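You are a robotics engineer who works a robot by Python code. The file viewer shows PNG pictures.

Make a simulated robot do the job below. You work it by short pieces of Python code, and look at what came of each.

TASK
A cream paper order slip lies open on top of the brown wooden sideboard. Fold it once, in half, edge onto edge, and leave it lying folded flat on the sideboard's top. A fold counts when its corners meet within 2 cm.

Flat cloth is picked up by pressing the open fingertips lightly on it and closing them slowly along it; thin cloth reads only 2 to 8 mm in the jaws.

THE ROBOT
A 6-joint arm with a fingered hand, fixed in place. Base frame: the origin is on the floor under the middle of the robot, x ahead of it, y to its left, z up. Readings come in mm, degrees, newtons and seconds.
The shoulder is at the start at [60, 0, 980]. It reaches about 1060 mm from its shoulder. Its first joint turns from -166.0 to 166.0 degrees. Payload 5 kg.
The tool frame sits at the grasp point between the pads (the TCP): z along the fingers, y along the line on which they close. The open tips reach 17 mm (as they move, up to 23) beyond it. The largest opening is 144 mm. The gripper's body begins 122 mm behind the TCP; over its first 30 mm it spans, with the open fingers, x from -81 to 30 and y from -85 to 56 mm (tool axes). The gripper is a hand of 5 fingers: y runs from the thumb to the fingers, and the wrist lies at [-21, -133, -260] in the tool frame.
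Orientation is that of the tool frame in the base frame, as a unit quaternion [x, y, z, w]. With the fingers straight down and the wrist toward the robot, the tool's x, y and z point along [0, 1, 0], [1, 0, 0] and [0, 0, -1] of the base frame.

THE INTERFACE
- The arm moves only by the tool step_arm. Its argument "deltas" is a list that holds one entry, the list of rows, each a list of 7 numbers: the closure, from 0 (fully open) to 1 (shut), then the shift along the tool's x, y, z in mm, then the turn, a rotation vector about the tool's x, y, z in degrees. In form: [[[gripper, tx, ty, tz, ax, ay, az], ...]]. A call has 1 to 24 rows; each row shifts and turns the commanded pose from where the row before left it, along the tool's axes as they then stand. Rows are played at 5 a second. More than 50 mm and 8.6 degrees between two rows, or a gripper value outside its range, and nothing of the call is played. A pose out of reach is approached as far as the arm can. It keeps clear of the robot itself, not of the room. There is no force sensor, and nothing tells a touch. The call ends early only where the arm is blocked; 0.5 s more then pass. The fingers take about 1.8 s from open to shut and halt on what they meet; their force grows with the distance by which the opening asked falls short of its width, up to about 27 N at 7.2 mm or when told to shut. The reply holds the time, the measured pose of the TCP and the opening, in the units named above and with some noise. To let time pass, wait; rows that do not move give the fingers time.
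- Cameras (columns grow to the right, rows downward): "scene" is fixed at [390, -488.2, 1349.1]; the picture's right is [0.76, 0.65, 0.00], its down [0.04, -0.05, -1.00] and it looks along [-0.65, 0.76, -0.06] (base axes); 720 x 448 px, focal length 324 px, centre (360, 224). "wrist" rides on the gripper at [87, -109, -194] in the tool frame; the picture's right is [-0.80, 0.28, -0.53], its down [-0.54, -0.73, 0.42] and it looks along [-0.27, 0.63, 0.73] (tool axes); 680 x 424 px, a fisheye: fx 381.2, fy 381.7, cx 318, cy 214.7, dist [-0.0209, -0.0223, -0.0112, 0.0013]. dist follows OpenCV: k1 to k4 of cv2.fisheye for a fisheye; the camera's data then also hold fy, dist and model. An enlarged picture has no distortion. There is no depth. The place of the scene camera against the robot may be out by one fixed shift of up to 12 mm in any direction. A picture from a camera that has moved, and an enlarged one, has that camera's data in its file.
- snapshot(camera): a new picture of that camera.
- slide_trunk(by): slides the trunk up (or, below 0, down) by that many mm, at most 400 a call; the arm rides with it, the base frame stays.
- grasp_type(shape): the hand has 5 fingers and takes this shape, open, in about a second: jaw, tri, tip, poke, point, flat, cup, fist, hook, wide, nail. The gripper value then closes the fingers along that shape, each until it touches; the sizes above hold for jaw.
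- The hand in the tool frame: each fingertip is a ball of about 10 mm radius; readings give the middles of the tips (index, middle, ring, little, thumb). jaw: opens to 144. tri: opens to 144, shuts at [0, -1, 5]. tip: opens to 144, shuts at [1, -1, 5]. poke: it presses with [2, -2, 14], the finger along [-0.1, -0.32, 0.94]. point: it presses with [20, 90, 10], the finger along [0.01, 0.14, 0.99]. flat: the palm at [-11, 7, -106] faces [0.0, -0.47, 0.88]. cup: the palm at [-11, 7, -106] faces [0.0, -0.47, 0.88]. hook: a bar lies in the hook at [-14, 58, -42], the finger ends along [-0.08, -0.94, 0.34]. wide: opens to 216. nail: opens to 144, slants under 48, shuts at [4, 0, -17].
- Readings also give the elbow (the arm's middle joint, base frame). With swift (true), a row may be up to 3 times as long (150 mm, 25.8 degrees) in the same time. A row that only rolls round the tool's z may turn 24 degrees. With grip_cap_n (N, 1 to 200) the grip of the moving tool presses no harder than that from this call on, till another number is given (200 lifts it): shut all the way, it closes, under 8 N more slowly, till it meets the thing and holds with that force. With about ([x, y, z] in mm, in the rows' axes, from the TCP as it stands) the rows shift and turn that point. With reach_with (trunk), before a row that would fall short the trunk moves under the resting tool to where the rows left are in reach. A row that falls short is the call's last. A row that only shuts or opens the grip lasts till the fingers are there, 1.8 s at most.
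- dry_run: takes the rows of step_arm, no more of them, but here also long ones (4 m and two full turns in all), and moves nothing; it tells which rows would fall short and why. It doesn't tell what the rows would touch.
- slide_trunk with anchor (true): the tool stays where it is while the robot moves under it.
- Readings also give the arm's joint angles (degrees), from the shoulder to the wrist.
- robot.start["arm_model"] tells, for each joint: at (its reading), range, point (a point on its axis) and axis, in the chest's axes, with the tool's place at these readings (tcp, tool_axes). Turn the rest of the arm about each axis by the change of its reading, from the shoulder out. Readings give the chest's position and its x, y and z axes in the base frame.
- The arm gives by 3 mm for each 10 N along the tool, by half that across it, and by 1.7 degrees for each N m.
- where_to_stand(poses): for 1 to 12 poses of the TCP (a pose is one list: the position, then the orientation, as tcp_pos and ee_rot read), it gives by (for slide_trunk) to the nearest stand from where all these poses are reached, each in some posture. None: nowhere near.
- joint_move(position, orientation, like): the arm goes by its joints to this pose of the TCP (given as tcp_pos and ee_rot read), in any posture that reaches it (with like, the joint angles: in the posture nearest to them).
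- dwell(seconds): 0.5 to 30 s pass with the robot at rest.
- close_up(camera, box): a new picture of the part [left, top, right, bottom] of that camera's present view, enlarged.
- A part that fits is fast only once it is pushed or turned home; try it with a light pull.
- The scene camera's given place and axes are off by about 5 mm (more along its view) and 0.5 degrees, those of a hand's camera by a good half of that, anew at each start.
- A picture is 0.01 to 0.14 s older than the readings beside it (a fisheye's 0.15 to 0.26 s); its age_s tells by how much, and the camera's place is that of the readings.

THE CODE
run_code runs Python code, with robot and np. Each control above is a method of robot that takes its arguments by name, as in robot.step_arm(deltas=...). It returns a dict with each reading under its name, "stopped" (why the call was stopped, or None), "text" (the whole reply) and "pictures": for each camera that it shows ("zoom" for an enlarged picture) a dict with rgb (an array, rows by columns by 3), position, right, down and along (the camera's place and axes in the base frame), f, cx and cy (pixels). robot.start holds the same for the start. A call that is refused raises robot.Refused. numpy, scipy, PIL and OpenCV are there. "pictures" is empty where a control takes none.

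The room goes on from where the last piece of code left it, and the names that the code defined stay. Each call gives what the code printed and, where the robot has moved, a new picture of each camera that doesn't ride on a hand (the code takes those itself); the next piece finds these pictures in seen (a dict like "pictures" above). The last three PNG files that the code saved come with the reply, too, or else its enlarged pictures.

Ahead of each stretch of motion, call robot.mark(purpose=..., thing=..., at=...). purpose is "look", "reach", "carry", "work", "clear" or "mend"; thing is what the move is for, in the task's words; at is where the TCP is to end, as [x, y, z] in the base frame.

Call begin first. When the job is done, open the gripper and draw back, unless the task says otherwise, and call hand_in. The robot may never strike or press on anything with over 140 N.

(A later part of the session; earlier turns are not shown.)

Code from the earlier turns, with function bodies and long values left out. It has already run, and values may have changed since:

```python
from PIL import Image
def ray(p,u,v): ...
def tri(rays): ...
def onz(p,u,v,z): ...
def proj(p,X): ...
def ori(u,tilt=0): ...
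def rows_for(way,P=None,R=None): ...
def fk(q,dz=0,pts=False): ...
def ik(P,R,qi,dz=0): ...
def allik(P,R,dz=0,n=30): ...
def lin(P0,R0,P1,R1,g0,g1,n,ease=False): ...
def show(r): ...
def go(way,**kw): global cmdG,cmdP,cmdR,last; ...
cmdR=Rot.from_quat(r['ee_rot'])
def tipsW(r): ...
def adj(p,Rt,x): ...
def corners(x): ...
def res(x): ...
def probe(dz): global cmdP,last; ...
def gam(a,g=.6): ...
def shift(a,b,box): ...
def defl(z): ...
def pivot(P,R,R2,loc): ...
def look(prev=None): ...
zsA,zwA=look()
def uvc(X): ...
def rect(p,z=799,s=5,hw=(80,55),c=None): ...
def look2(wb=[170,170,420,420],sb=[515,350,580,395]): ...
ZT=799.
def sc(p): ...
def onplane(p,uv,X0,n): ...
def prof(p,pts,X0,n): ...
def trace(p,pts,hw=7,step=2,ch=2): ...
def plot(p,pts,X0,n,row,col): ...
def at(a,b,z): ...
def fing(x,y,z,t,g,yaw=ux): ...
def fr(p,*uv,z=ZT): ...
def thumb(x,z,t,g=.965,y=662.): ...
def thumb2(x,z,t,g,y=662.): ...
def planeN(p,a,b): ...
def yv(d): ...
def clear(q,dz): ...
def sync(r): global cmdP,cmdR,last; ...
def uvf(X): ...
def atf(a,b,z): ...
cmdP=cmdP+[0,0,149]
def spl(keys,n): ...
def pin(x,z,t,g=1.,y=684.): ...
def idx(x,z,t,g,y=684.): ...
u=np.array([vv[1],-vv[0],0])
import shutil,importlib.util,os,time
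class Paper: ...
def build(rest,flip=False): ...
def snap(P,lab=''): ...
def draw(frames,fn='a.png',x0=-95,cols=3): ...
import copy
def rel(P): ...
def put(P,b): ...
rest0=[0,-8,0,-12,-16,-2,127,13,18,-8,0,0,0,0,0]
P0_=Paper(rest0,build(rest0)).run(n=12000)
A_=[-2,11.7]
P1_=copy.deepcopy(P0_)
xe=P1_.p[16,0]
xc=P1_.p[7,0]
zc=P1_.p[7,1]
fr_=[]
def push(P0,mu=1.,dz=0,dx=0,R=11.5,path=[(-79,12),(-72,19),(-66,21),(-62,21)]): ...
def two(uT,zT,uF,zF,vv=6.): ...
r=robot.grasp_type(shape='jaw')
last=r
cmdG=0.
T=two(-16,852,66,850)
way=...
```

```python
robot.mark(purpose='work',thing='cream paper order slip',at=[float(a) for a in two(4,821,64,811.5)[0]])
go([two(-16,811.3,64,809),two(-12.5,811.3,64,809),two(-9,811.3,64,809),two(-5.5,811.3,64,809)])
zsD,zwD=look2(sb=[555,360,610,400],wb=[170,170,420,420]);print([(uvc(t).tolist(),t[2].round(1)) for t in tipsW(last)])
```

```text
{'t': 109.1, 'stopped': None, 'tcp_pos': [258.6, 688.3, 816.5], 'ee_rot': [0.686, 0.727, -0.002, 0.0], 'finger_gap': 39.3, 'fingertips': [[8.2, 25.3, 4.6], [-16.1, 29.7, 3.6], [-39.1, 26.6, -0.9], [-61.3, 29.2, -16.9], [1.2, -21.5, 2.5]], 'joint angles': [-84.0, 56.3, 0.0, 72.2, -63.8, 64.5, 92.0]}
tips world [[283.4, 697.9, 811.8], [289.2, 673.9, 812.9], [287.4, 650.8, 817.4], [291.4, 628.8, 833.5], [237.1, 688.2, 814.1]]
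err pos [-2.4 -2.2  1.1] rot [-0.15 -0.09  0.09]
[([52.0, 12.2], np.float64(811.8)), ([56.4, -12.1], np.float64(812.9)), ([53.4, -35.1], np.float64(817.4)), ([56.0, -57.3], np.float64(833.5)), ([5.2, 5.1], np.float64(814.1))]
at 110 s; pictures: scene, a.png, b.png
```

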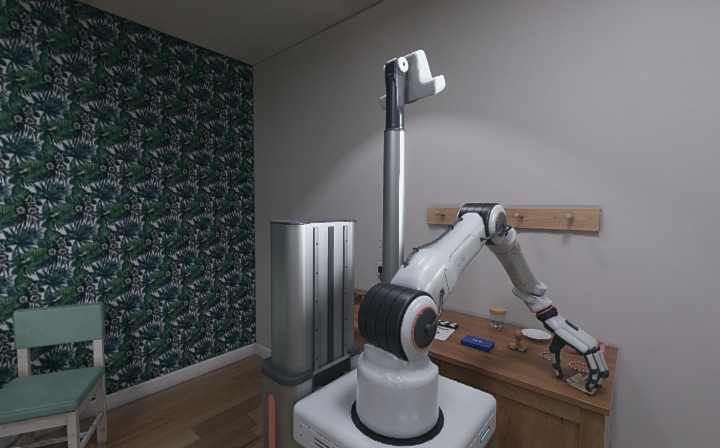

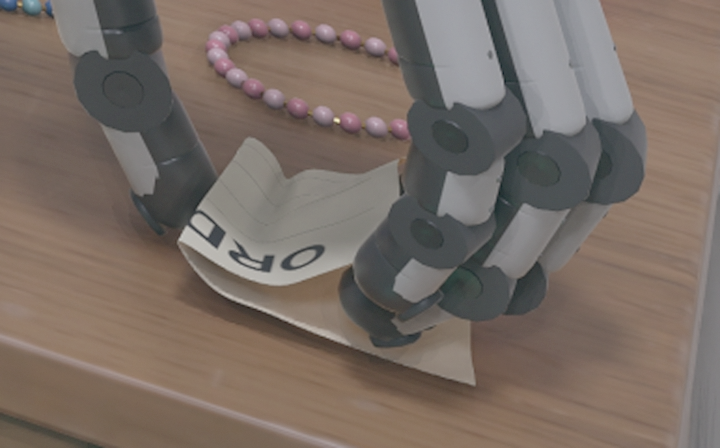

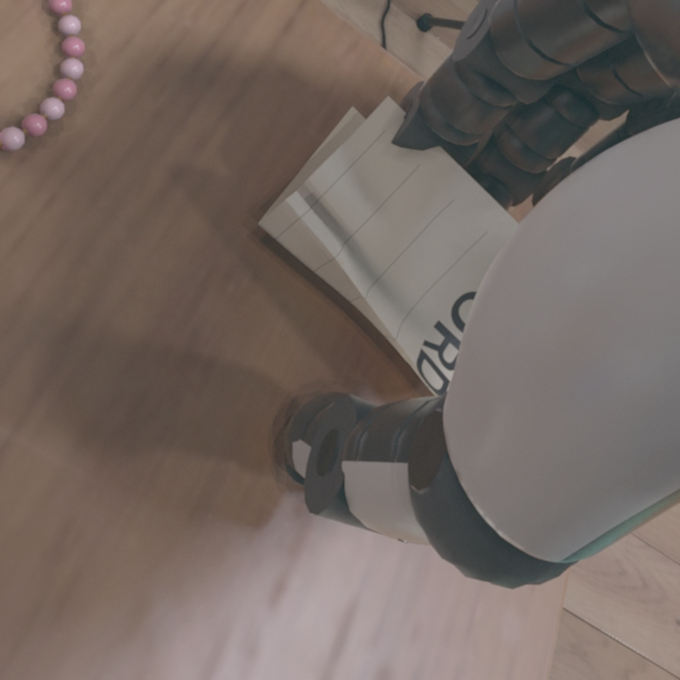

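```python
r=robot.dwell(seconds=.5);last=r;show(r)
zsD,zwD=look2(sb=[555,360,610,400],wb=[170,170,420,420]);print([(uvc(t).tolist(),t[2].round(1)) for t in tipsW(last)])
```

```text
{'t': 110.5, 'stopped': None, 'tcp_pos': [258.7, 688.2, 816.8], 'ee_rot': [0.686, 0.727, -0.002, 0.0], 'finger_gap': 44.5, 'fingertips': [[7.3, 28.1, 4.1], [-15.3, 31.7, 4.7], [-39.5, 33.4, 0.4], [-60.5, 36.9, -16.7], [0.3, -25.3, 2.6]], 'joint angles': [-84.0, 56.3, 0.0, 72.2, -63.9, 64.5, 92.1]}
tips world [[286.3, 697.1, 812.6], [291.2, 674.8, 812.0], [294.3, 650.7, 816.4], [299.1, 630.0, 833.6], [233.4, 687.0, 814.3]]
err pos [-2.3 -2.3  1.4] rot [-0.15 -0.09  0.09]
[([54.9, 11.2], np.float64(812.6)), ([58.5, -11.4], np.float64(812.0)), ([60.2, -35.6], np.float64(816.4)), ([63.8, -56.5], np.float64(833.6)), ([1.5, 4.1], np.float64(814.3))]
at 111 s; pictures: scene, a.png, b.png
```

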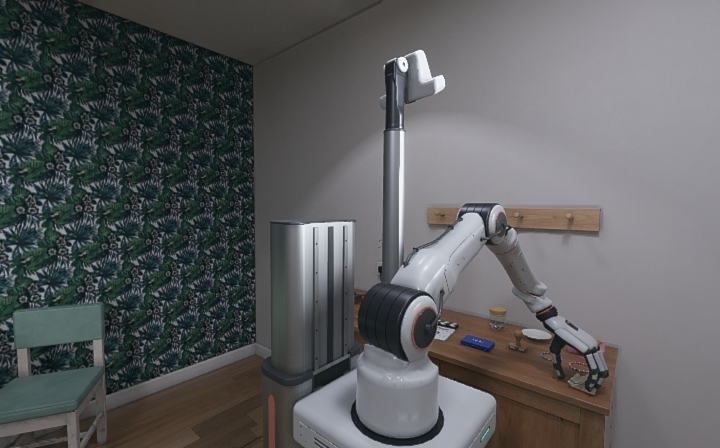

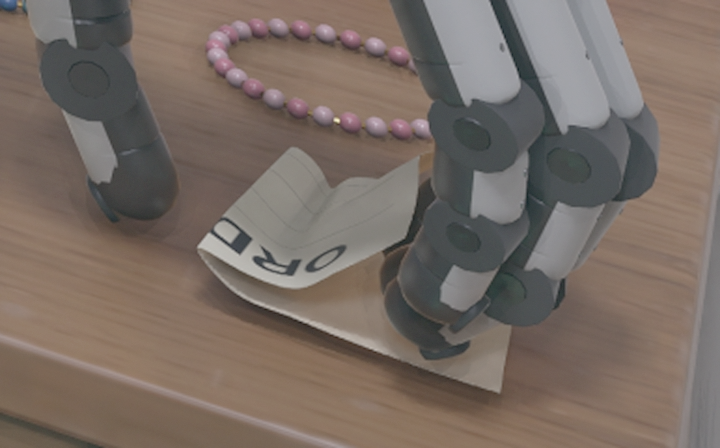

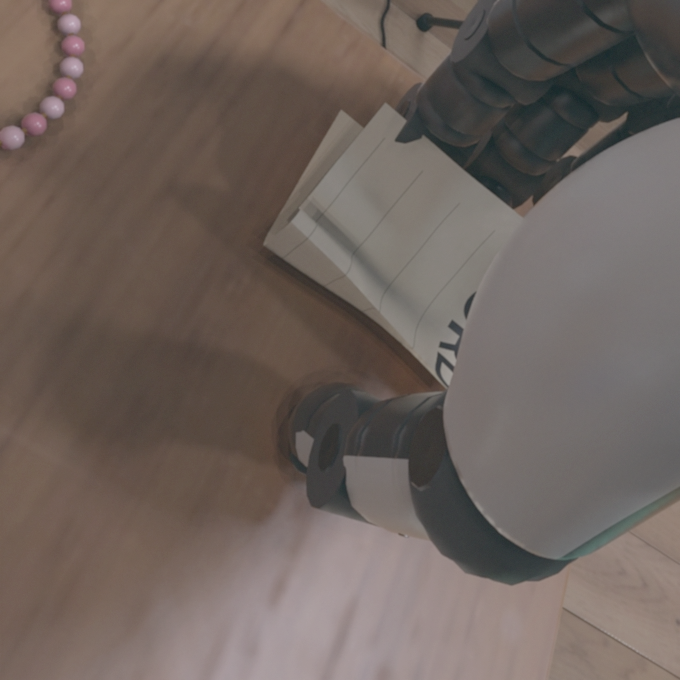

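```python
robot.mark(purpose='clear',thing='cream paper order slip',at=[float(a) for a in two(-4,850,88,848)[0]])
go([two(-6.5,815,66,813),two(-7,817,72,815),two(-7,818,80,816),two(-6,821,87,819),two(-5,830,90,828),two(-4,841,90,839),two(-4,850,88,848)])
zsD,zwD=look2(sb=[558,362,608,398],wb=[150,160,370,380])
```

```text
{'t': 112.9, 'stopped': None, 'tcp_pos': [272.9, 690.0, 853.0], 'ee_rot': [0.687, 0.727, 0.001, 0.0], 'finger_gap': 71.5, 'fingertips': [[8.5, 45.7, 7.2], [-15.4, 45.5, 5.8], [-38.9, 45.4, -0.1], [-60.7, 48.8, -18.8], [0.3, -46.9, 5.3]], 'joint angles': [-83.0, 53.0, 0.0, 72.3, -63.4, 66.5, 88.1]}
tips world [[318.1, 701.1, 845.9], [319.2, 677.2, 847.2], [320.4, 653.7, 853.1], [325.0, 632.1, 871.8], [226.1, 687.7, 847.6]]
err pos [-0.8 -1.2 -1.2] rot [ 0.08 -0.08  0.01]
at 113 s; pictures: scene, a.png, b.png
```

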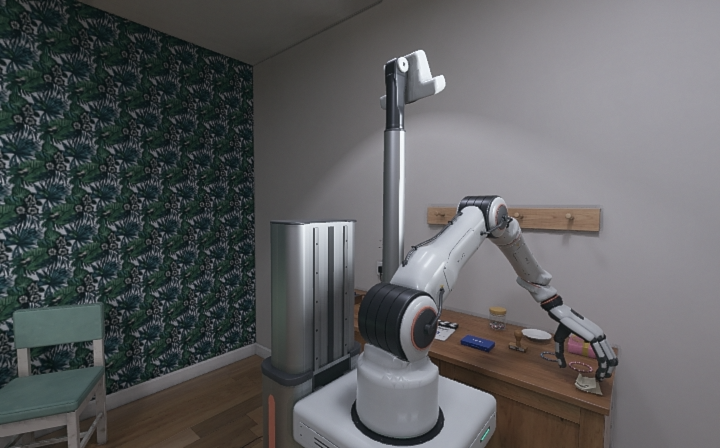

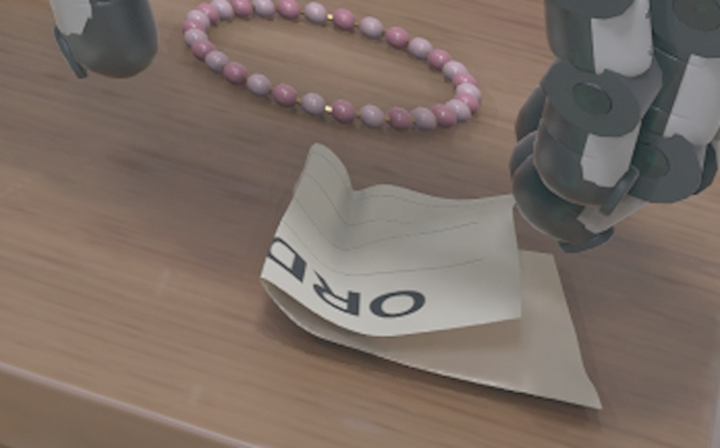

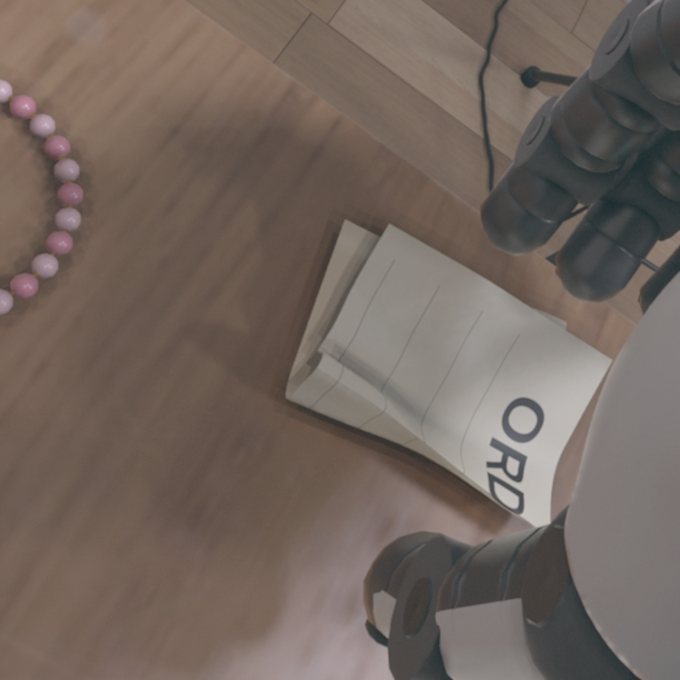

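```python
PT={}
for nm,a_,b_ in(('Lb',(345,219),(554,254)),('Sb',(389,224),(516,194)),('Sf',(612,360),(521,318)),('Lf',(567,323),(601,409)),('cb',(318,350),(315,143)),('cf',(545,530),(261,277))):
    X,e=tri([ray(zwD,*a_),ray(sc(zsD),*b_)]);print(nm,X.round(1),np.round(e,1));PT[nm]=X
print(np.linalg.norm(PT['Lb']-PT['Sb']),np.linalg.norm(PT['Lf']-PT['Sf']))
vv=PT['Lb']-PT['Lf'];vv[2]=0;vv/=np.linalg.norm(vv);u=np.array([vv[1],-vv[0],0]);v=vv;ctr=(PT['Lb']+PT['Lf'])/2;ctr[2]=ZT;print(ctr,np.degrees(np.arctan2(u[1],u[0])))
print('short front');prof(sc(zsD),[(261,277),(285,292),(310,311),(340,327),(370,335),(400,336),(460,327),(521,318)],PT['Lf'],v)
print('long front');prof(sc(zsD),[(261,277),(275,305),(295,325),(320,340),(360,352),(420,371),(500,390),(601,409)],PT['Lf'],v)
print('short back');prof(sc(zsD),[(315,143),(330,151),(345,170),(353,190),(370,186),(390,185),(440,197),(470,200),(516,194)],PT['Lb'],v)
zsE=robot.close_up(camera='scene',box=[571,369,603,396])['pictures']['zoom'];Image.fromarray(gam(zsE['rgb'],.8)).save('a.png')
zwE=robot.close_up(camera='wrist',box=[230,225,350,345])['pictures']['zoom'];Image.fromarray(gam(zwE['rgb'],.7)).save('b.png')
```

```text
Lb [313.4 734.2 802.9] [0.1 0.1]
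Sb [307.2 725.7 820. ] [1.7 1.7]
Sf [312.5 651.8 822.8] [0.4 0.4]
Lf [327.6 659.9 803.1] [0.4 0.4]
cb [266.4 725.3 818.9] [2.1 2.1]
cf [262.6 650.2 814.9] [0.6 0.6]
20.083811117957758 26.077096794713505
[320.50327325 697.04133332 799.        ] 10.83212746018517
short front
   (261, 277) [-66.5 -37.8] 16.9 s 0
   (285, 292) [-61.6 -37.8] 14.6 s 5.4
   (310, 311) [-56.6 -37.8] 11.3 s 11.4
   (340, 327) [-50.6 -37.8] 9.1 s 17.8
   (370, 335) [-44.7 -37.8] 8.8 s 23.7
   (400, 336) [-38.9 -37.8] 10.3 s 29.7
   (460, 327) [-27.5 -37.8] 15.7 s 42.3
   (521, 318) [-16.  -37.8] 21.2 s 55.0
long front
   (261, 277) [-66.5 -37.8] 16.9 s 0
   (275, 305) [-63.5 -37.8] 10.8 s 6.8
   (295, 325) [-59.4 -37.8] 7.1 s 12.3
   (320, 340) [-54.4 -37.8] 4.8 s 17.8
   (360, 352) [-46.5 -37.8] 4.2 s 25.7
   (420, 371) [-34.8 -37.8] 3.0 s 37.5
   (500, 390) [-19.4 -37.8] 2.9 s 52.9
   (601, 409) [ -0.4 -37.8] 3.9 s 72.0
short back
   (315, 143) [-49.8  37.8] 19.1 s 0
   (330, 151) [-46.6  37.8] 17.8 s 3.4
   (345, 170) [-43.3  37.8] 13.7 s 8.7
   (353, 190) [-41.5  37.8] 9.0 s 13.7
   (370, 186) [-38.   37.8] 11.0 s 17.7
   (390, 185) [-33.9  37.8] 12.4 s 22.1
   (440, 197) [-23.5  37.8] 12.0 s 32.4
   (470, 200) [-17.4  37.8] 12.9 s 38.6
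   (516, 194) [-8.2 37.8] 16.9 s 48.6
at 113 s; pictures: a.png, b.png
```

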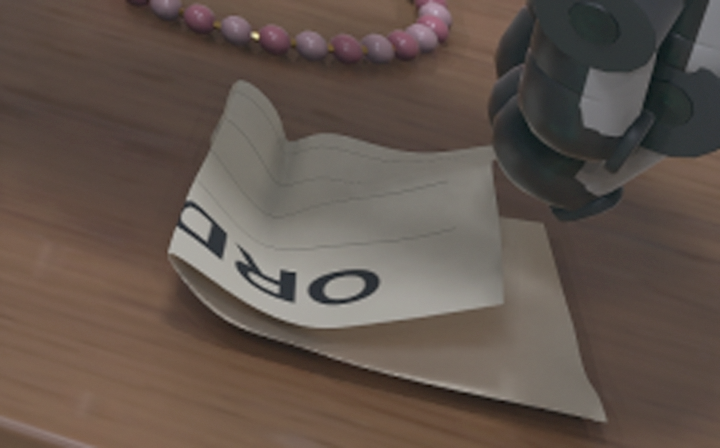

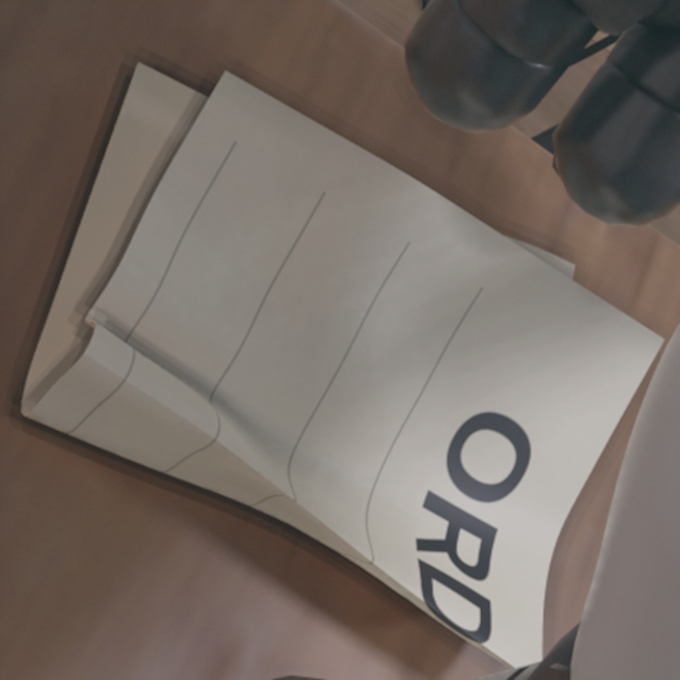

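```python
for z_ in(801,804,807,810):
    X=onz(zwE,22,412,z_);print(z_,uvc(X),round(np.linalg.norm(X-PT['Lb']),1),round(np.linalg.norm(X-PT['cb']),1))
print('long back');prof(zwE,[(138,62),(100,175),(60,295),(35,370),(22,412),(55,372),(80,350),(88,322)],PT['Lb'],v)
print('short back');prof(zwE,[(225,70),(185,140),(150,205),(120,265),(100,298),(88,322)],PT['Lb']-2*v,v)
print(uvc(PT['cb']),uvc(PT['cf']),uvc(PT['Sb']),uvc(PT['Sf']))
# flat layout of the lines near the middle, from the first flat picture
im=rect(zwA,c=np.array([172.47,670.5,799.]))
```

```text
801 [-52.5  36.8] 52.5 18.5
804 [-53.6  37.6] 53.6 16.0
807 [-54.8  38.4] 54.9 13.7
810 [-55.9  39.2] 56.4 12.0
long back
   (138, 62) [-0.1 37.8] 4.0 s 0
   (100, 175) [-18.8  37.8] 4.3 s 18.7
   (60, 295) [-37.2  37.8] 4.7 s 37.1
   (35, 370) [-47.9  37.8] 5.0 s 47.9
   (22, 412) [-53.9  37.8] 5.6 s 53.8
   (55, 372) [-50.9  37.8] 14.2 s 63.0
   (80, 350) [-50.3  37.8] 21.7 s 70.5
   (88, 322) [-46.4  37.8] 21.2 s 74.4
short back
   (225, 70) [-15.7  35.8] 37.4 s 0
   (185, 140) [-23.   35.8] 30.2 s 10.3
   (150, 205) [-30.2  35.8] 24.3 s 19.5
   (120, 265) [-37.2  35.8] 19.9 s 27.8
   (100, 298) [-40.5  35.8] 16.0 s 32.9
   (88, 322) [-43.3  35.8] 14.2 s 36.2
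[-47.9  37.9] [-65.7 -35.2] [-7.7 30.7] [-16.4 -42.9]
at 113 s; pictures: none, as the robot has not moved
```

```python
restF=[0,0,-8,-27,-28,0,135,26,30,2,0,0,0,0,0]
restB=[0,-22,0,18,-62,-5,122,18,92,0,0,0,0,0,0]
PF=Paper(restF,build(restF)).run(n=10000);PB=Paper(restB,build(restB)).run(n=10000)
for P in(PF,PB):
    P.p[:,0]-=P.p[16,0];print(P.p[[0,4,5,7,8,9]].round(1).tolist())
fr_=[snap(PF,'front'),snap(PB,'back')];res_={}
for zt,adv,ax in((20,14,5),(20,20,5),(16,14,5),(16,20,5),(23,20,5)):
    P=copy.deepcopy(PF);xs=P.p[7,0]-11.5;An=[ax,11.3];put(P,[[xs-3,zt],An]);P.run([[xs+adv,zt],An],6000);fr_.append(snap(P,'z%d adv%d'%(zt,adv)))
    P.run([[xs-6,zt],[ax+15,14]],3000);rel(P);fr_.append(snap(P,'released'));print(zt,adv,np.degrees(P.rest).round(0));res_[zt,adv]=P
draw(fr_,cols=2)
```

```text
[[-13.1, 9.9], [-43.9, 2.2], [-51.6, 4.2], [-64.5, 13.4], [-61.8, 5.9], [-55.6, 1.0]]
[[-3.6, 4.6], [-34.8, 4.1], [-42.7, 2.8], [-51.9, 15.7], [-55.0, 8.4], [-55.6, 0.5]]
20 14 [  0.   0.  -8. -27. -28.  -9. 135.  43.  39.   2.   0.   0.   0.   0.
   0.]
20 20 [  0.   0.  -8. -27. -28. -56. 135.  43.  78.   2.   0.   0.   0.   0.
   0.]
16 14 [  0.   0.  -8. -27. -28. -33. 135.  42.  72.   2.   0.   0.   0.   0.
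   0.]
16 20 [  0.   0.  -8. -27. -28. -39. 135.  14.  97.   2.   0.   0.   0.   0.
   0.]
23 20 [  0.   0.  -8. -27. -28. -36. 135.  44.  49.   2.   0.   0.   0.   0.
   0.]
at 113 s; pictures: a.png
```

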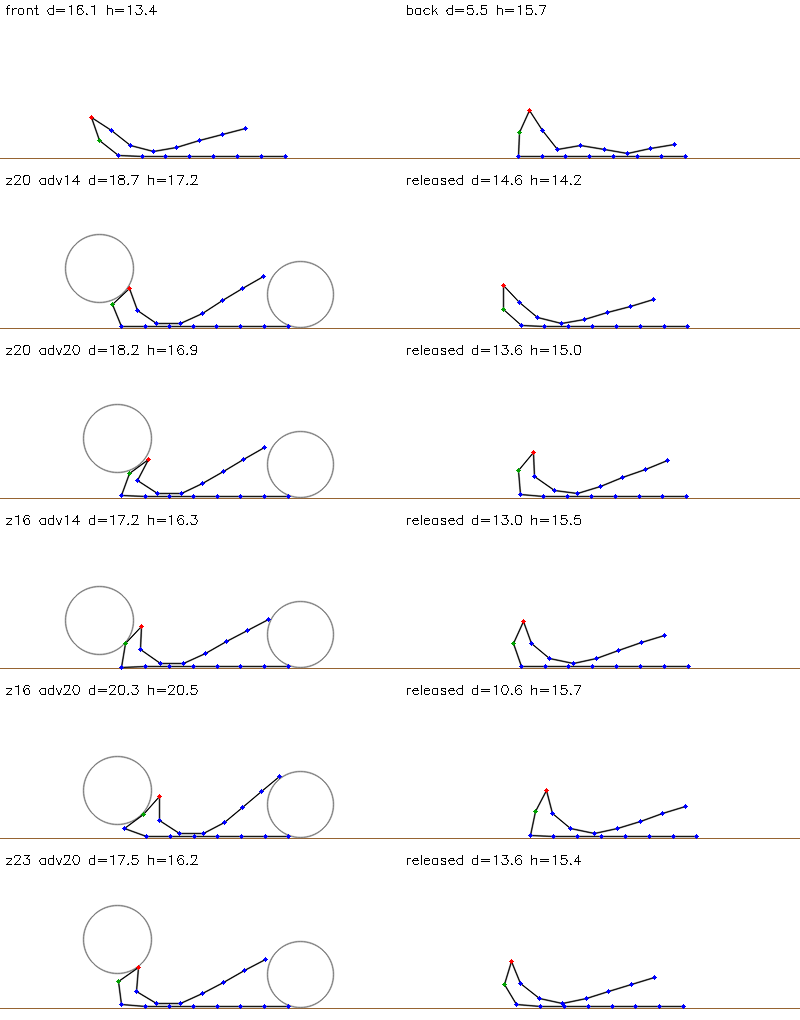

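```python
t0_=time.time();fr_=[]
cases={'back':PB,'front':PF,'20/14':res_[20,14],'23/20':res_[23,20],'16/20':res_[16,20]}
for nm,Pq in cases.items():
    for d0,d1 in((-4,-4),(0,0),(3,3),(-3,4)):
        P=copy.deepcopy(Pq);xc,zc=P.p[7];put(P,[[xc+d0,zc+12.5],[300,100]]).run([[xc+d1,12.9],[300,100]],5000)
        b=P.balls.copy();b[:,1]+=50;P.run(b,3000);P.run(n=5000)
        fr_.append(snap(P,'%s %d,%d'%(nm,d0,d1)));print(nm,d0,d1,np.degrees(P.rest[3:10]).round(0))
draw(fr_,cols=4);print(time.time()-t0_)
```

```text
back -4 -4 [ 18. -62. -60.  57. 134.  28.   0.]
back 0 0 [ 18. -62. -57.  24. 145.  35.   0.]
back 3 3 [ 18. -62. -56.  94. 115.  27.   0.]
back -3 4 [ 18. -46. 194. 144.  52. 133.   0.]
front -4 -4 [-27. -28.   0. 135.  26.  30.   2.]
front 0 0 [-27. -28.   0. 136.  26.  30.   2.]
front 3 3 [-27. -28.   0. 145.  26.  30.   2.]
front -3 4 [-27. -28.   0. 135.  26.  30.   2.]
20/14 -4 -4 [-27. -28. -23. 116.  99.  27.   2.]
20/14 0 0 [-27. -28.  -9. 138.  42.  39.   2.]
20/14 3 3 [-27. -28.  -9. 142.  53.  33.   2.]
20/14 -3 4 [-27. -28.  -9.  33. 145.  28.   2.]
23/20 -4 -4 [-27. -28. -49.  47. 139.  28.   2.]
23/20 0 0 [-27. -28. -47.  32. 145.  28.   2.]
23/20 3 3 [-27. -28. -36.  37. 145.  27.   2.]
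23/20 -3 4 [-27. -28. 194. 139. 140.  49.   2.]
16/20 -4 -4 [-27. -26. -91.  51. 142.  37.   2.]
16/20 0 0 [-27. -23. -96.  42. 145.  35.   2.]
16/20 3 3 [-27. -28. -62.  86. 113.  28.   2.]
16/20 -3 4 [-27. -28. 194. 145.  43. 139.   2.]
42.11394643783569
at 113 s; pictures: a.png
```

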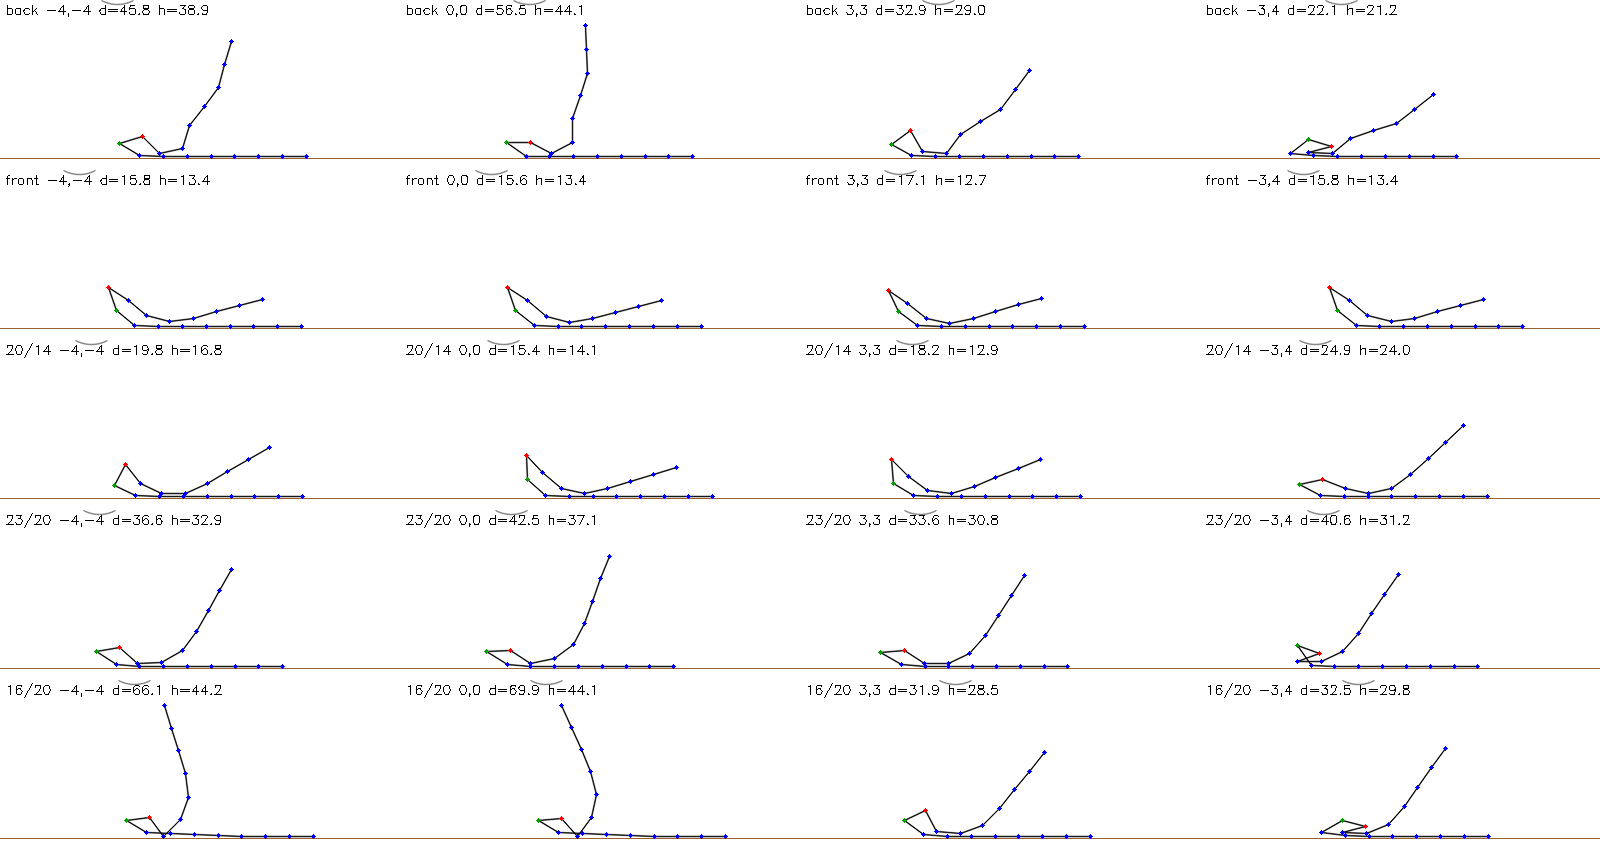

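```python
t0_=time.time();fr_=[];st2={}
def release(P):
    b=P.balls.copy();b[:,1]+=50;P.run(b,3000);P.run(n=5000);return P
for nm in('back','23/20','16/20','front'):
    for ax in(-3,-10):
        P=copy.deepcopy(cases[nm]);P.p[:,0]-=P.p[16,0];xc,zc=P.p[7];A2=[ax,12.4]
        put(P,[[xc,zc+22],[ax,34]]).run([[xc,zc+13],A2],3000);xc,zc=P.p[7]
        P.run([[xc,zc+12],A2],800);P.run([[xc,12.9],A2],4000);fr_.append(snap(P,'%s %d'%(nm,ax)));Q=copy.deepcopy(P)
        release(P);fr_.append(snap(P,'released'));print(nm,ax,np.degrees(P.rest[:10]).round(0));st2[nm,ax]=P
        Q.run([[xc,12.9],[ax-14,12.0]],4000);fr_.append(snap(Q,'stroke 14'));release(Q);fr_.append(snap(Q,'released'));print('    ',np.degrees(Q.rest[:10]).round(0))
draw(fr_,cols=4);print(time.time()-t0_)
```

```text
back -3 [  0. -22.   0.  43. -55. -41.   7. 145.  54.   0.]
     [  0. -42.   0. 116. -55. -41.   6. 145.  55.   0.]
back -10 [  0. -22.   0.  45. -55. -39.   7. 145.  55.   0.]
     [  0. -41.   0. 108. -55. -39.   6. 145.  55.   0.]
23/20 -3 [  0.   6.   5. -27. -28. -49.  32. 145.  28.   2.]
     [ -6.   6.  95. -27. -28. -49.  32. 145.  28.   2.]
23/20 -10 [-17.   0.  51. -27. -28. -54.  33. 145.  28.   2.]
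     [-26.  -3. 145. -27. -28. -27.  32. 145.  28.   2.]
16/20 -3 [  0.   0.  -8. -27.  17. -72.  64. 135.  35.   2.]
     [-31.   0.  86.  -8.  -5. -67.  63. 136.  35.   2.]
16/20 -10 [  0.   0.  -8. -27.  30. -73.  59. 138.  35.   2.]
     [  0. -25. 125. -90.  30. -70.  56. 138.  35.   2.]
front -3 [  0.   0.  -8. -27. -28.   0. 145.  30.  30.   2.]
     [  0.  67.  -8. -27. -28.   0. 145.  30.  30.   2.]
front -10 [  0.   0.  -8. -13. -28.   0. 145.  28.  30.  -6.]
     [ -5.   0.  74. -13. -28.   0. 145.  28.  30. -50.]
37.85854244232178
at 113 s; pictures: a.png
```

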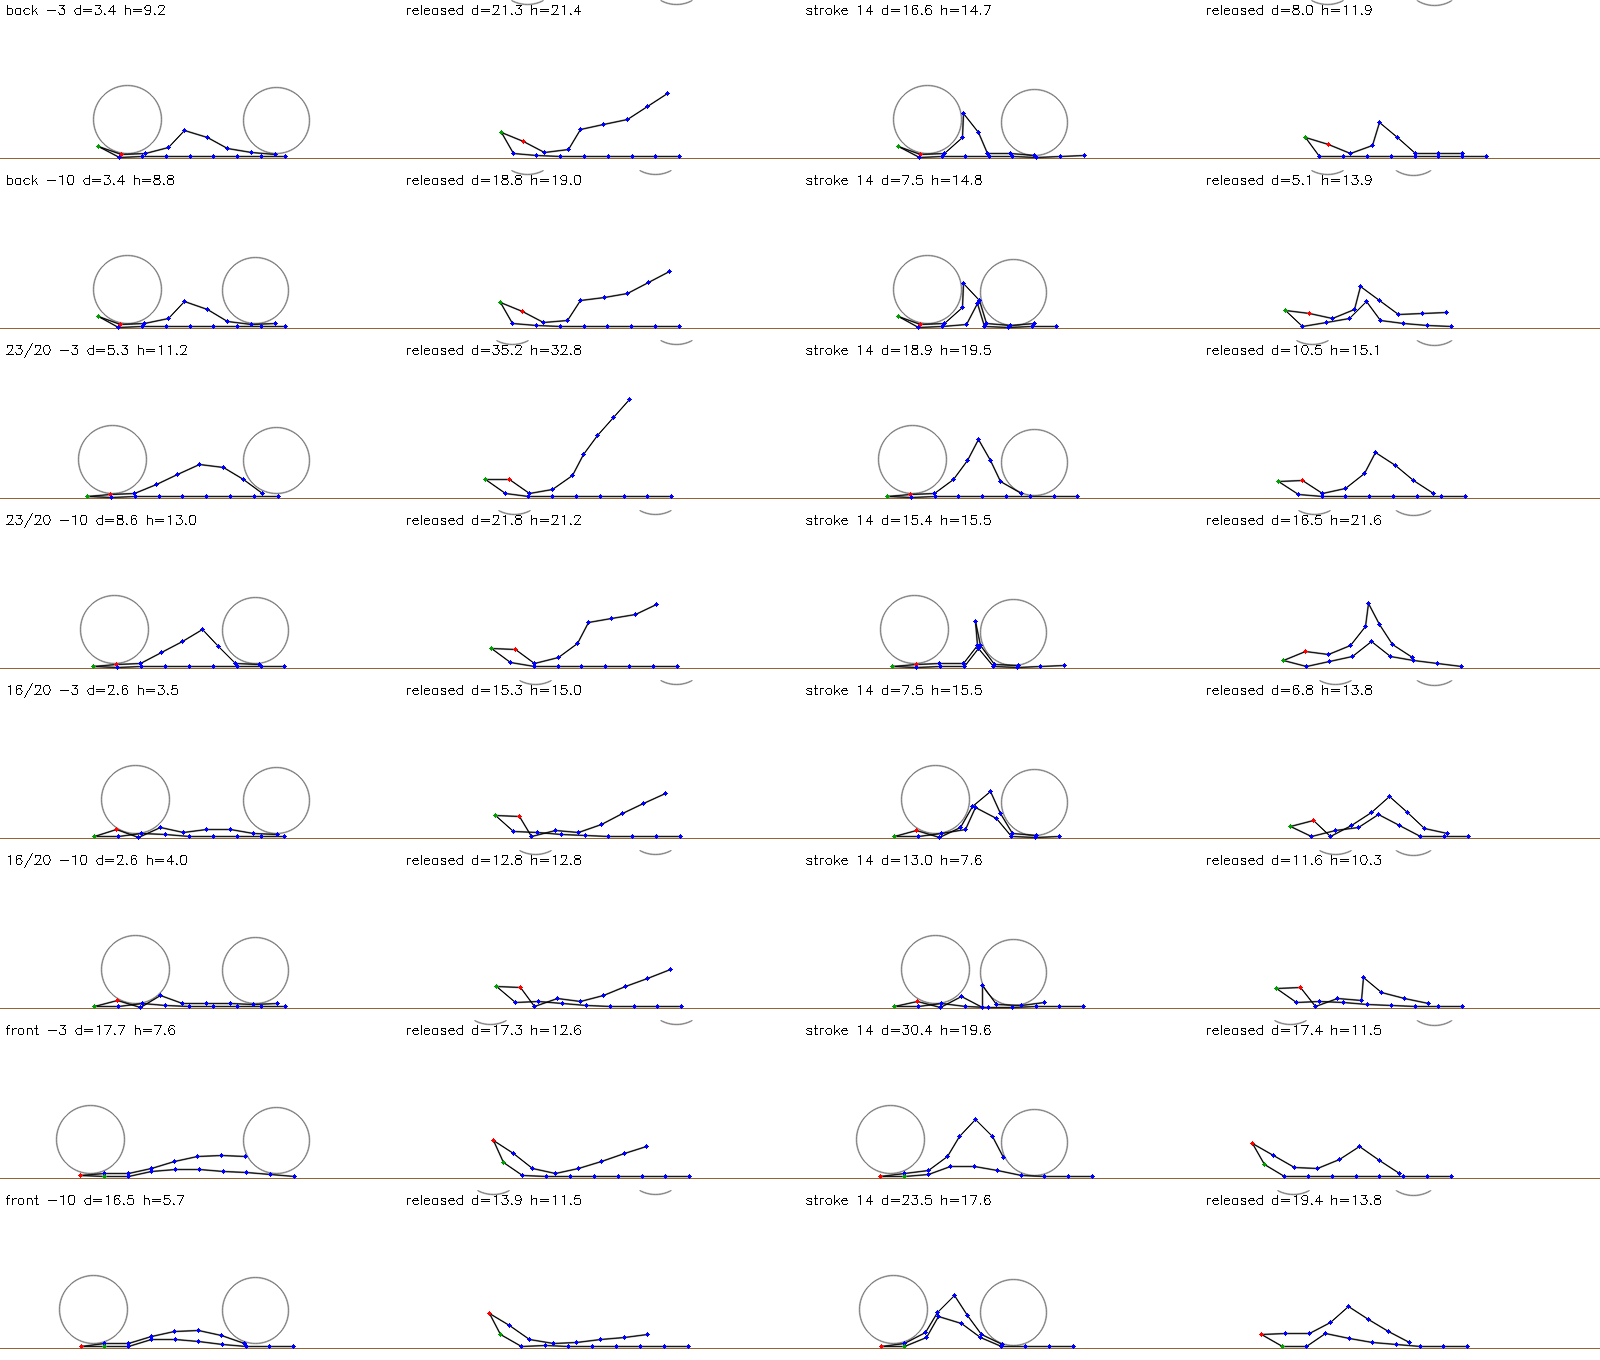

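```python
V=-18.
robot.mark(purpose='work',thing='cream paper order slip',at=[float(a) for a in two(-60,821,7,811.5,V)[0]])
T=two(-78,846,12,838,V)
way=lin(cmdP,cmdR,T[0],T[1],cmdG,T[2],3)+[two(-78,zt,uf_,zf_,V) for zt,uf_,zf_ in((837,11,828),(829,9,820),(823,8,814),(819.5,8,810))]
go(way,grip_cap_n=1)
zsD,zwD=look2(sb=[558,362,613,400],wb=[170,170,420,420]);print([(uvc(t).tolist(),t[2].round(1)) for t in tipsW(last)])
```

```text
{'t': 114.4, 'stopped': None, 'tcp_pos': [289.9, 672.7, 820.1], 'ee_rot': [0.636, 0.771, -0.03, -0.027], 'finger_gap': 66.3, 'fingertips': [[8.2, 42.8, 6.2], [-16.0, 42.7, 6.6], [-38.4, 44.3, 0.3], [-60.6, 47.4, -17.5], [-0.5, -45.5, 5.8]], 'joint angles': [-78.8, 51.4, 0.0, 79.0, -58.2, 52.6, 84.9]}
tips world [[329.7, 688.8, 810.5], [334.2, 665.0, 810.0], [340.5, 643.4, 816.1], [349.2, 622.4, 833.5], [245.0, 663.5, 818.0]]
err pos [ 0.  -0.2  0.2] rot [ 0.26 -0.31  0.12]
[([7.5, -9.8], np.float64(810.5)), ([7.4, -34.0], np.float64(810.0)), ([9.6, -56.4], np.float64(816.1)), ([14.2, -78.7], np.float64(833.5)), ([-80.5, -18.7], np.float64(818.0))]
at 114 s; pictures: scene, a.png, b.png
```

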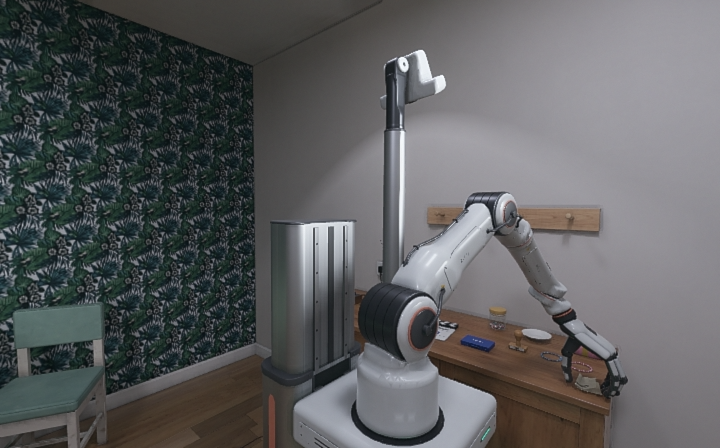

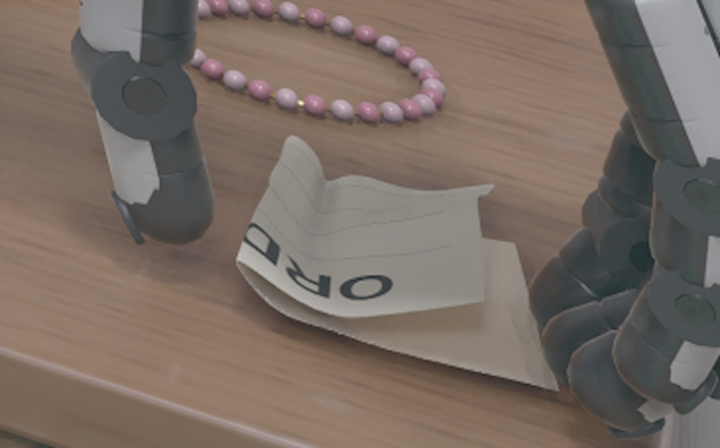

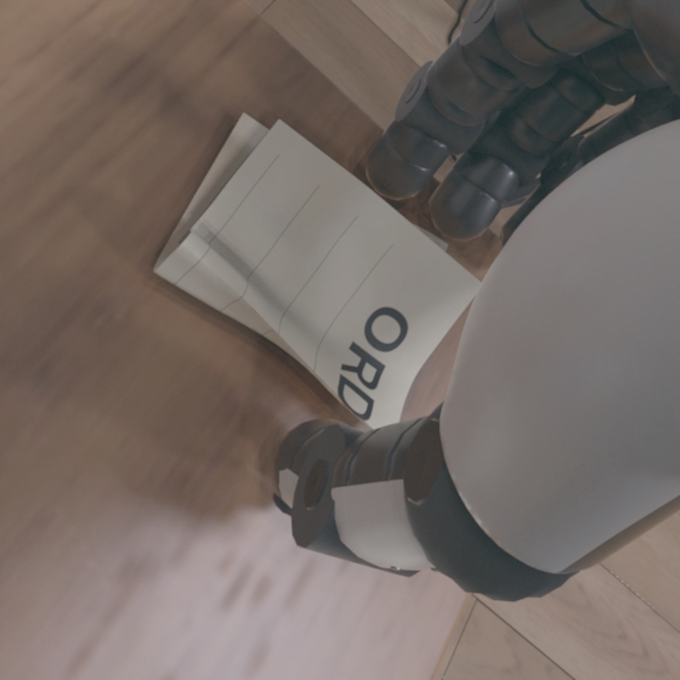

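```python
go([two(ut,820,uf_,808.3,V) for ut,uf_ in((-78,8),(-75,7),(-71.5,6.5),(-68,6),(-64.5,6))],grip_cap_n=1)
zsD,zwD=look2(sb=[558,362,613,400],wb=[170,170,420,420]);print([(uvc(t).tolist(),t[2].round(1)) for t in tipsW(last)])
```

```text
{'t': 115.9, 'stopped': None, 'tcp_pos': [295.4, 672.6, 822.1], 'ee_rot': [0.636, 0.769, -0.047, -0.042], 'finger_gap': 61.3, 'fingertips': [[7.8, 38.2, 5.3], [-16.0, 39.4, 5.1], [-39.1, 37.6, 0.0], [-61.2, 38.6, -18.1], [0.1, -40.9, 4.7]], 'joint angles': [-77.3, 52.0, 0.0, 77.0, -53.7, 52.6, 79.9]}
tips world [[330.5, 687.3, 812.1], [336.2, 664.1, 812.0], [339.4, 641.2, 817.2], [346.7, 620.0, 834.9], [254.9, 665.0, 822.6]]
err pos [-0.3 -1.4  2.8] rot [ 0.38 -0.53 -0.04]
[([8.0, -11.5], np.float64(812.1)), ([9.2, -35.3], np.float64(812.0)), ([8.0, -58.4], np.float64(817.2)), ([11.3, -80.6], np.float64(834.9)), ([-70.4, -19.2], np.float64(822.6))]
at 116 s; pictures: scene, a.png, b.png
```

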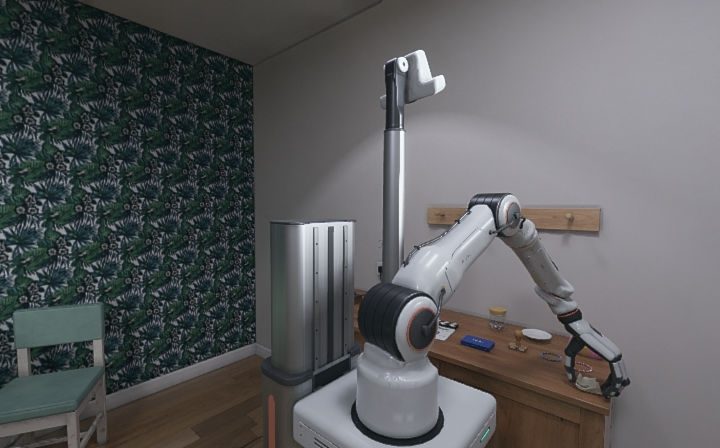

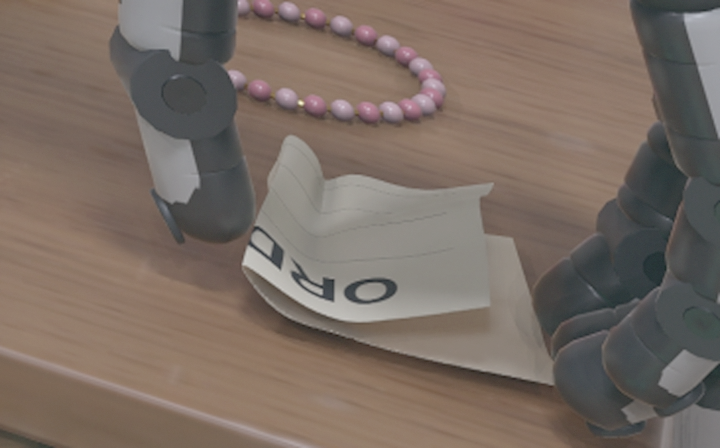

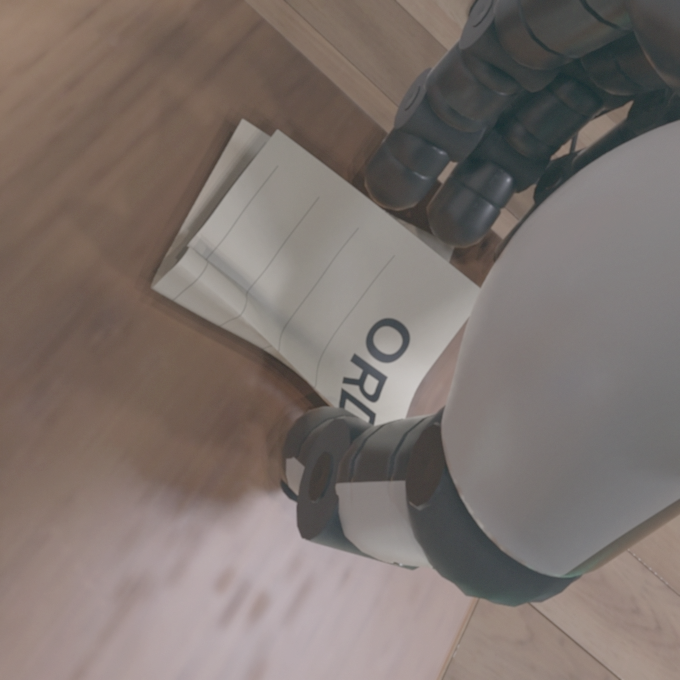

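```python
go([two(ut,zt,uf_,809.3,V) for ut,zt,uf_ in((-64.5,817,6),(-64.5,817,6),(-61,817,6),(-61,817,6))],grip_cap_n=3)
zsD,zwD=look2(sb=[558,362,613,400],wb=[170,170,420,420]);print([(uvc(t).tolist(),t[2].round(1)) for t in tipsW(last)])
```

```text
{'t': 117.2, 'stopped': None, 'tcp_pos': [296.9, 673.6, 819.7], 'ee_rot': [0.637, 0.77, -0.028, -0.027], 'finger_gap': 52.7, 'fingertips': [[8.5, 36.0, 5.1], [-15.1, 37.8, 5.2], [-39.6, 32.9, -0.2], [-60.3, 35.1, -17.7], [-0.1, -35.0, 4.3]], 'joint angles': [-78.2, 52.0, 0.0, 78.2, -58.2, 52.6, 84.6]}
tips world [[330.2, 688.6, 811.9], [336.3, 665.8, 811.5], [336.5, 640.9, 817.1], [343.9, 621.1, 834.3], [262.3, 666.9, 818.1]]
err pos [-0.3 -0.7  1.4] rot [ 0.41 -0.34 -0.05]
[([7.9, -10.1], np.float64(811.9)), ([9.7, -33.7], np.float64(811.5)), ([5.2, -58.2], np.float64(817.1)), ([8.7, -79.0], np.float64(834.3)), ([-62.8, -18.7], np.float64(818.1))]
at 117 s; pictures: scene, a.png, b.png
```

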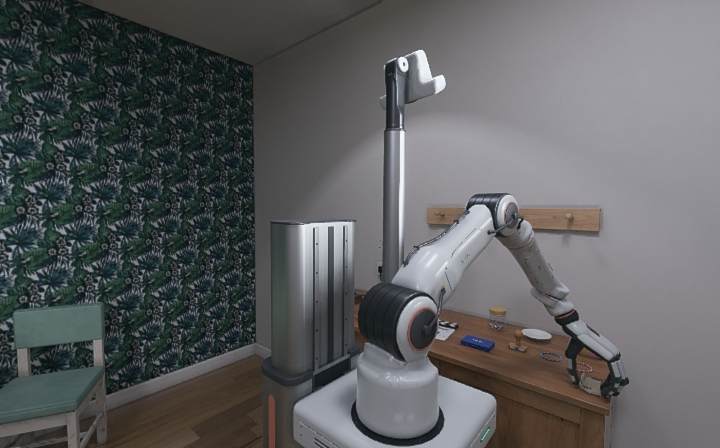

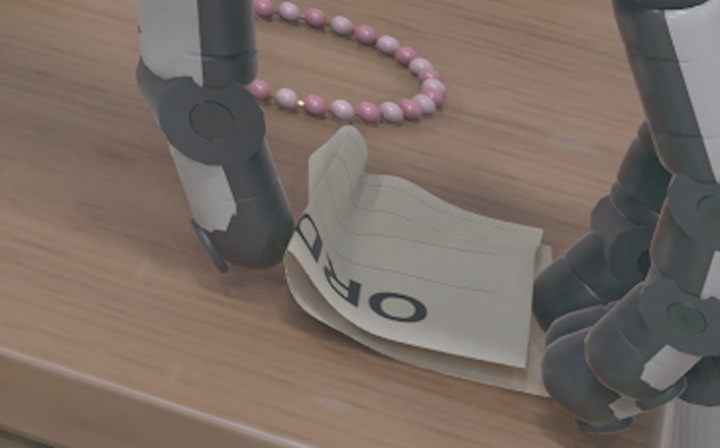

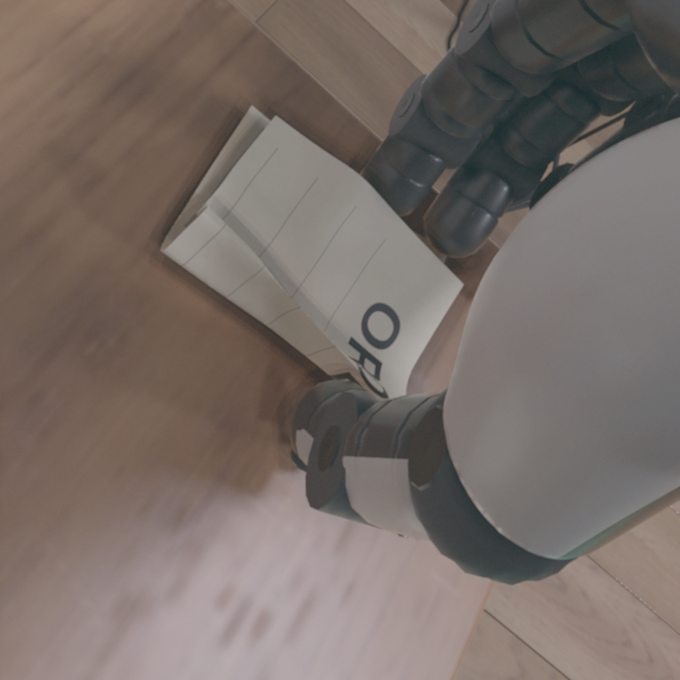

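```python
PT={}
for nm,a_,b_ in(('Lb',(251,106),(551,245)),('Sb',(276,116),(543,228)),('Sf',(464,285),(526,367)),('cb',(206,207),(349,125))):
    X,e=tri([ray(zwD,*a_),ray(sc(zsD),*b_)]);print(nm,uvc(X),round(X[2]-ZT,1),np.round(e,1));PT[nm]=X
X0=at(0,-38.5,ZT)
print('short front');prof(sc(zsD),[(285,252),(298,275),(315,297),(335,318),(360,335),(400,347),(460,359),(526,367)],X0,v)
print('long front');prof(sc(zsD),[(285,252),(286,280),(298,304),(320,320),(360,342),(400,361),(470,380),(545,395)],X0,v)
zsE=robot.close_up(camera='scene',box=[574,370,606,397])['pictures']['zoom'];Image.fromarray(gam(zsE['rgb'],.8)).save('a.png')
```

```text
Lb [ 7.8 36.5] 5.6 [0.4 0.4]
Sb [ 5.1 30.1] 12.6 [0.5 0.5]
Sf [ -7.2 -43.2] 10.0 [0.5 0.5]
cb [-35.5  36.8] 26.3 [1.2 1.2]
short front
   (285, 252) [-56.6 -38.5] 22.7 s 0
   (298, 275) [-53.7 -38.5] 17.6 s 5.9
   (315, 297) [-50.1 -38.5] 12.9 s 11.8
   (335, 318) [-45.8 -38.5] 8.7 s 17.8
   (360, 335) [-40.5 -38.5] 5.9 s 23.8
   (400, 347) [-32.3 -38.5] 5.2 s 32.0
   (460, 359) [-20.2 -38.5] 5.7 s 44.2
   (526, 367) [ -7.1 -38.5] 7.5 s 57.4
long front
   (285, 252) [-56.6 -38.5] 22.7 s 0
   (286, 280) [-56.2 -38.5] 15.6 s 7.1
   (298, 304) [-53.5 -38.5] 10.1 s 13.2
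   (320, 320) [-48.8 -38.5] 7.3 s 18.6
   (360, 342) [-40.5 -38.5] 4.1 s 27.6
   (400, 361) [-32.2 -38.5] 1.6 s 36.2
   (470, 380) [-18.  -38.5] 1.0 s 50.4
   (545, 395) [ -3.1 -38.5] 1.6 s 65.4
at 117 s; pictures: a.png
```

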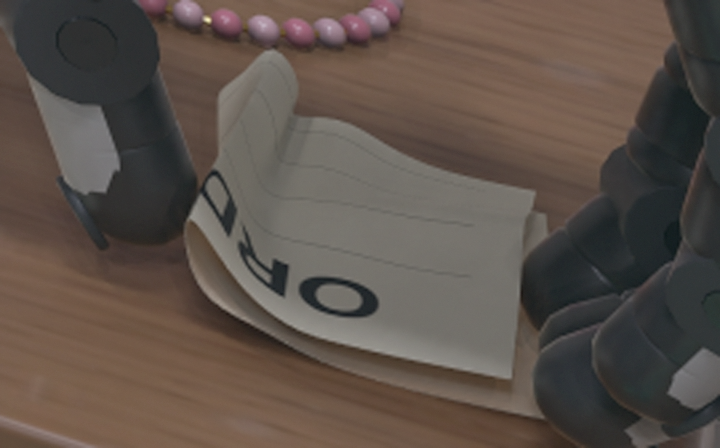

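```python
restF=[0,0,-12,-25,-26,-2,133,16,26,4,0,0,0,0,0]
restM=[0,-8,0,-8,-35,-3,128,17,45,2,0,0,0,0,0]
base={}
for nm,rs in(('F',restF),('M',restM),('B',restB)):
    P=Paper(rs,build(rs)).run(n=9000);P.p[:,0]-=P.p[16,0];base[nm]=P;print(nm,P.p[[0,4,7]].round(1).tolist())
An=[4.,11.3];t0_=time.time();fr_=[];now={}
for nm in('F','M'):
    P=copy.deepcopy(base[nm]);put(P,[[-82,18],An]).run([[-67,18],An],5000);now[nm]=P
paths={'a':[(-60,18),(-56,22),(-54,24),(-54,12.9)],'b':[(-62,23),(-56,27),(-56,12.9)],'c':[(-60,20),(-54,20),(-52,12.9)],'d':[(-61,16),(-58,12.9)]}
for nm in('F','M'):
    for pn,pa in paths.items():
        P=copy.deepcopy(now[nm])
        if pn=='a':fr_.append(snap(P,nm+' now'))
        for i,q in enumerate(pa):
            P.run([q,An],2500)
            if i==len(pa)-2 and pn!='a':fr_.append(snap(P,nm+pn+' before'))
        fr_.append(snap(P,nm+pn+' down'));release(P);fr_.append(snap(P,'released'));print(nm,pn,np.degrees(P.rest[:10]).round(0))
draw(fr_,cols=3);print(time.time()-t0_)
```

```text
F [[-16.1, 23.3], [-43.4, 7.2], [-66.3, 12.5]]
M [[-9.1, 5.8], [-40.8, 5.3], [-61.6, 15.4]]
B [[-3.6, 4.6], [-34.8, 4.1], [-51.9, 15.7]]
F a [  0.   0. -12. -25. -26. -89. 134.  -9. 139.   4.]
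F b [-20.   0. -12. -25. -33. 194. 145.  28. 132.  18.]
F c [  0.   0. -12. -25. -26. 194. 145.   2. 141.   4.]
F d [   0.    0.  -12.  -25.  -26. -109.  133.   67.   97.    4.]
M a [  0.  -8.  38.  -8. -61. -70. 147.  -8. 131.  21.]
M b [  0.  -8.   0.  -8. -49. -85. 145.   1. 129.  21.]
M c [  5.  23.  26.  -6. -70. -69. 150.  -7. 126.  21.]
M d [  0.  -8.  12.  -8. -35. -63. 145.   2. 119.   2.]
24.096323251724243
at 117 s; pictures: a.png
```

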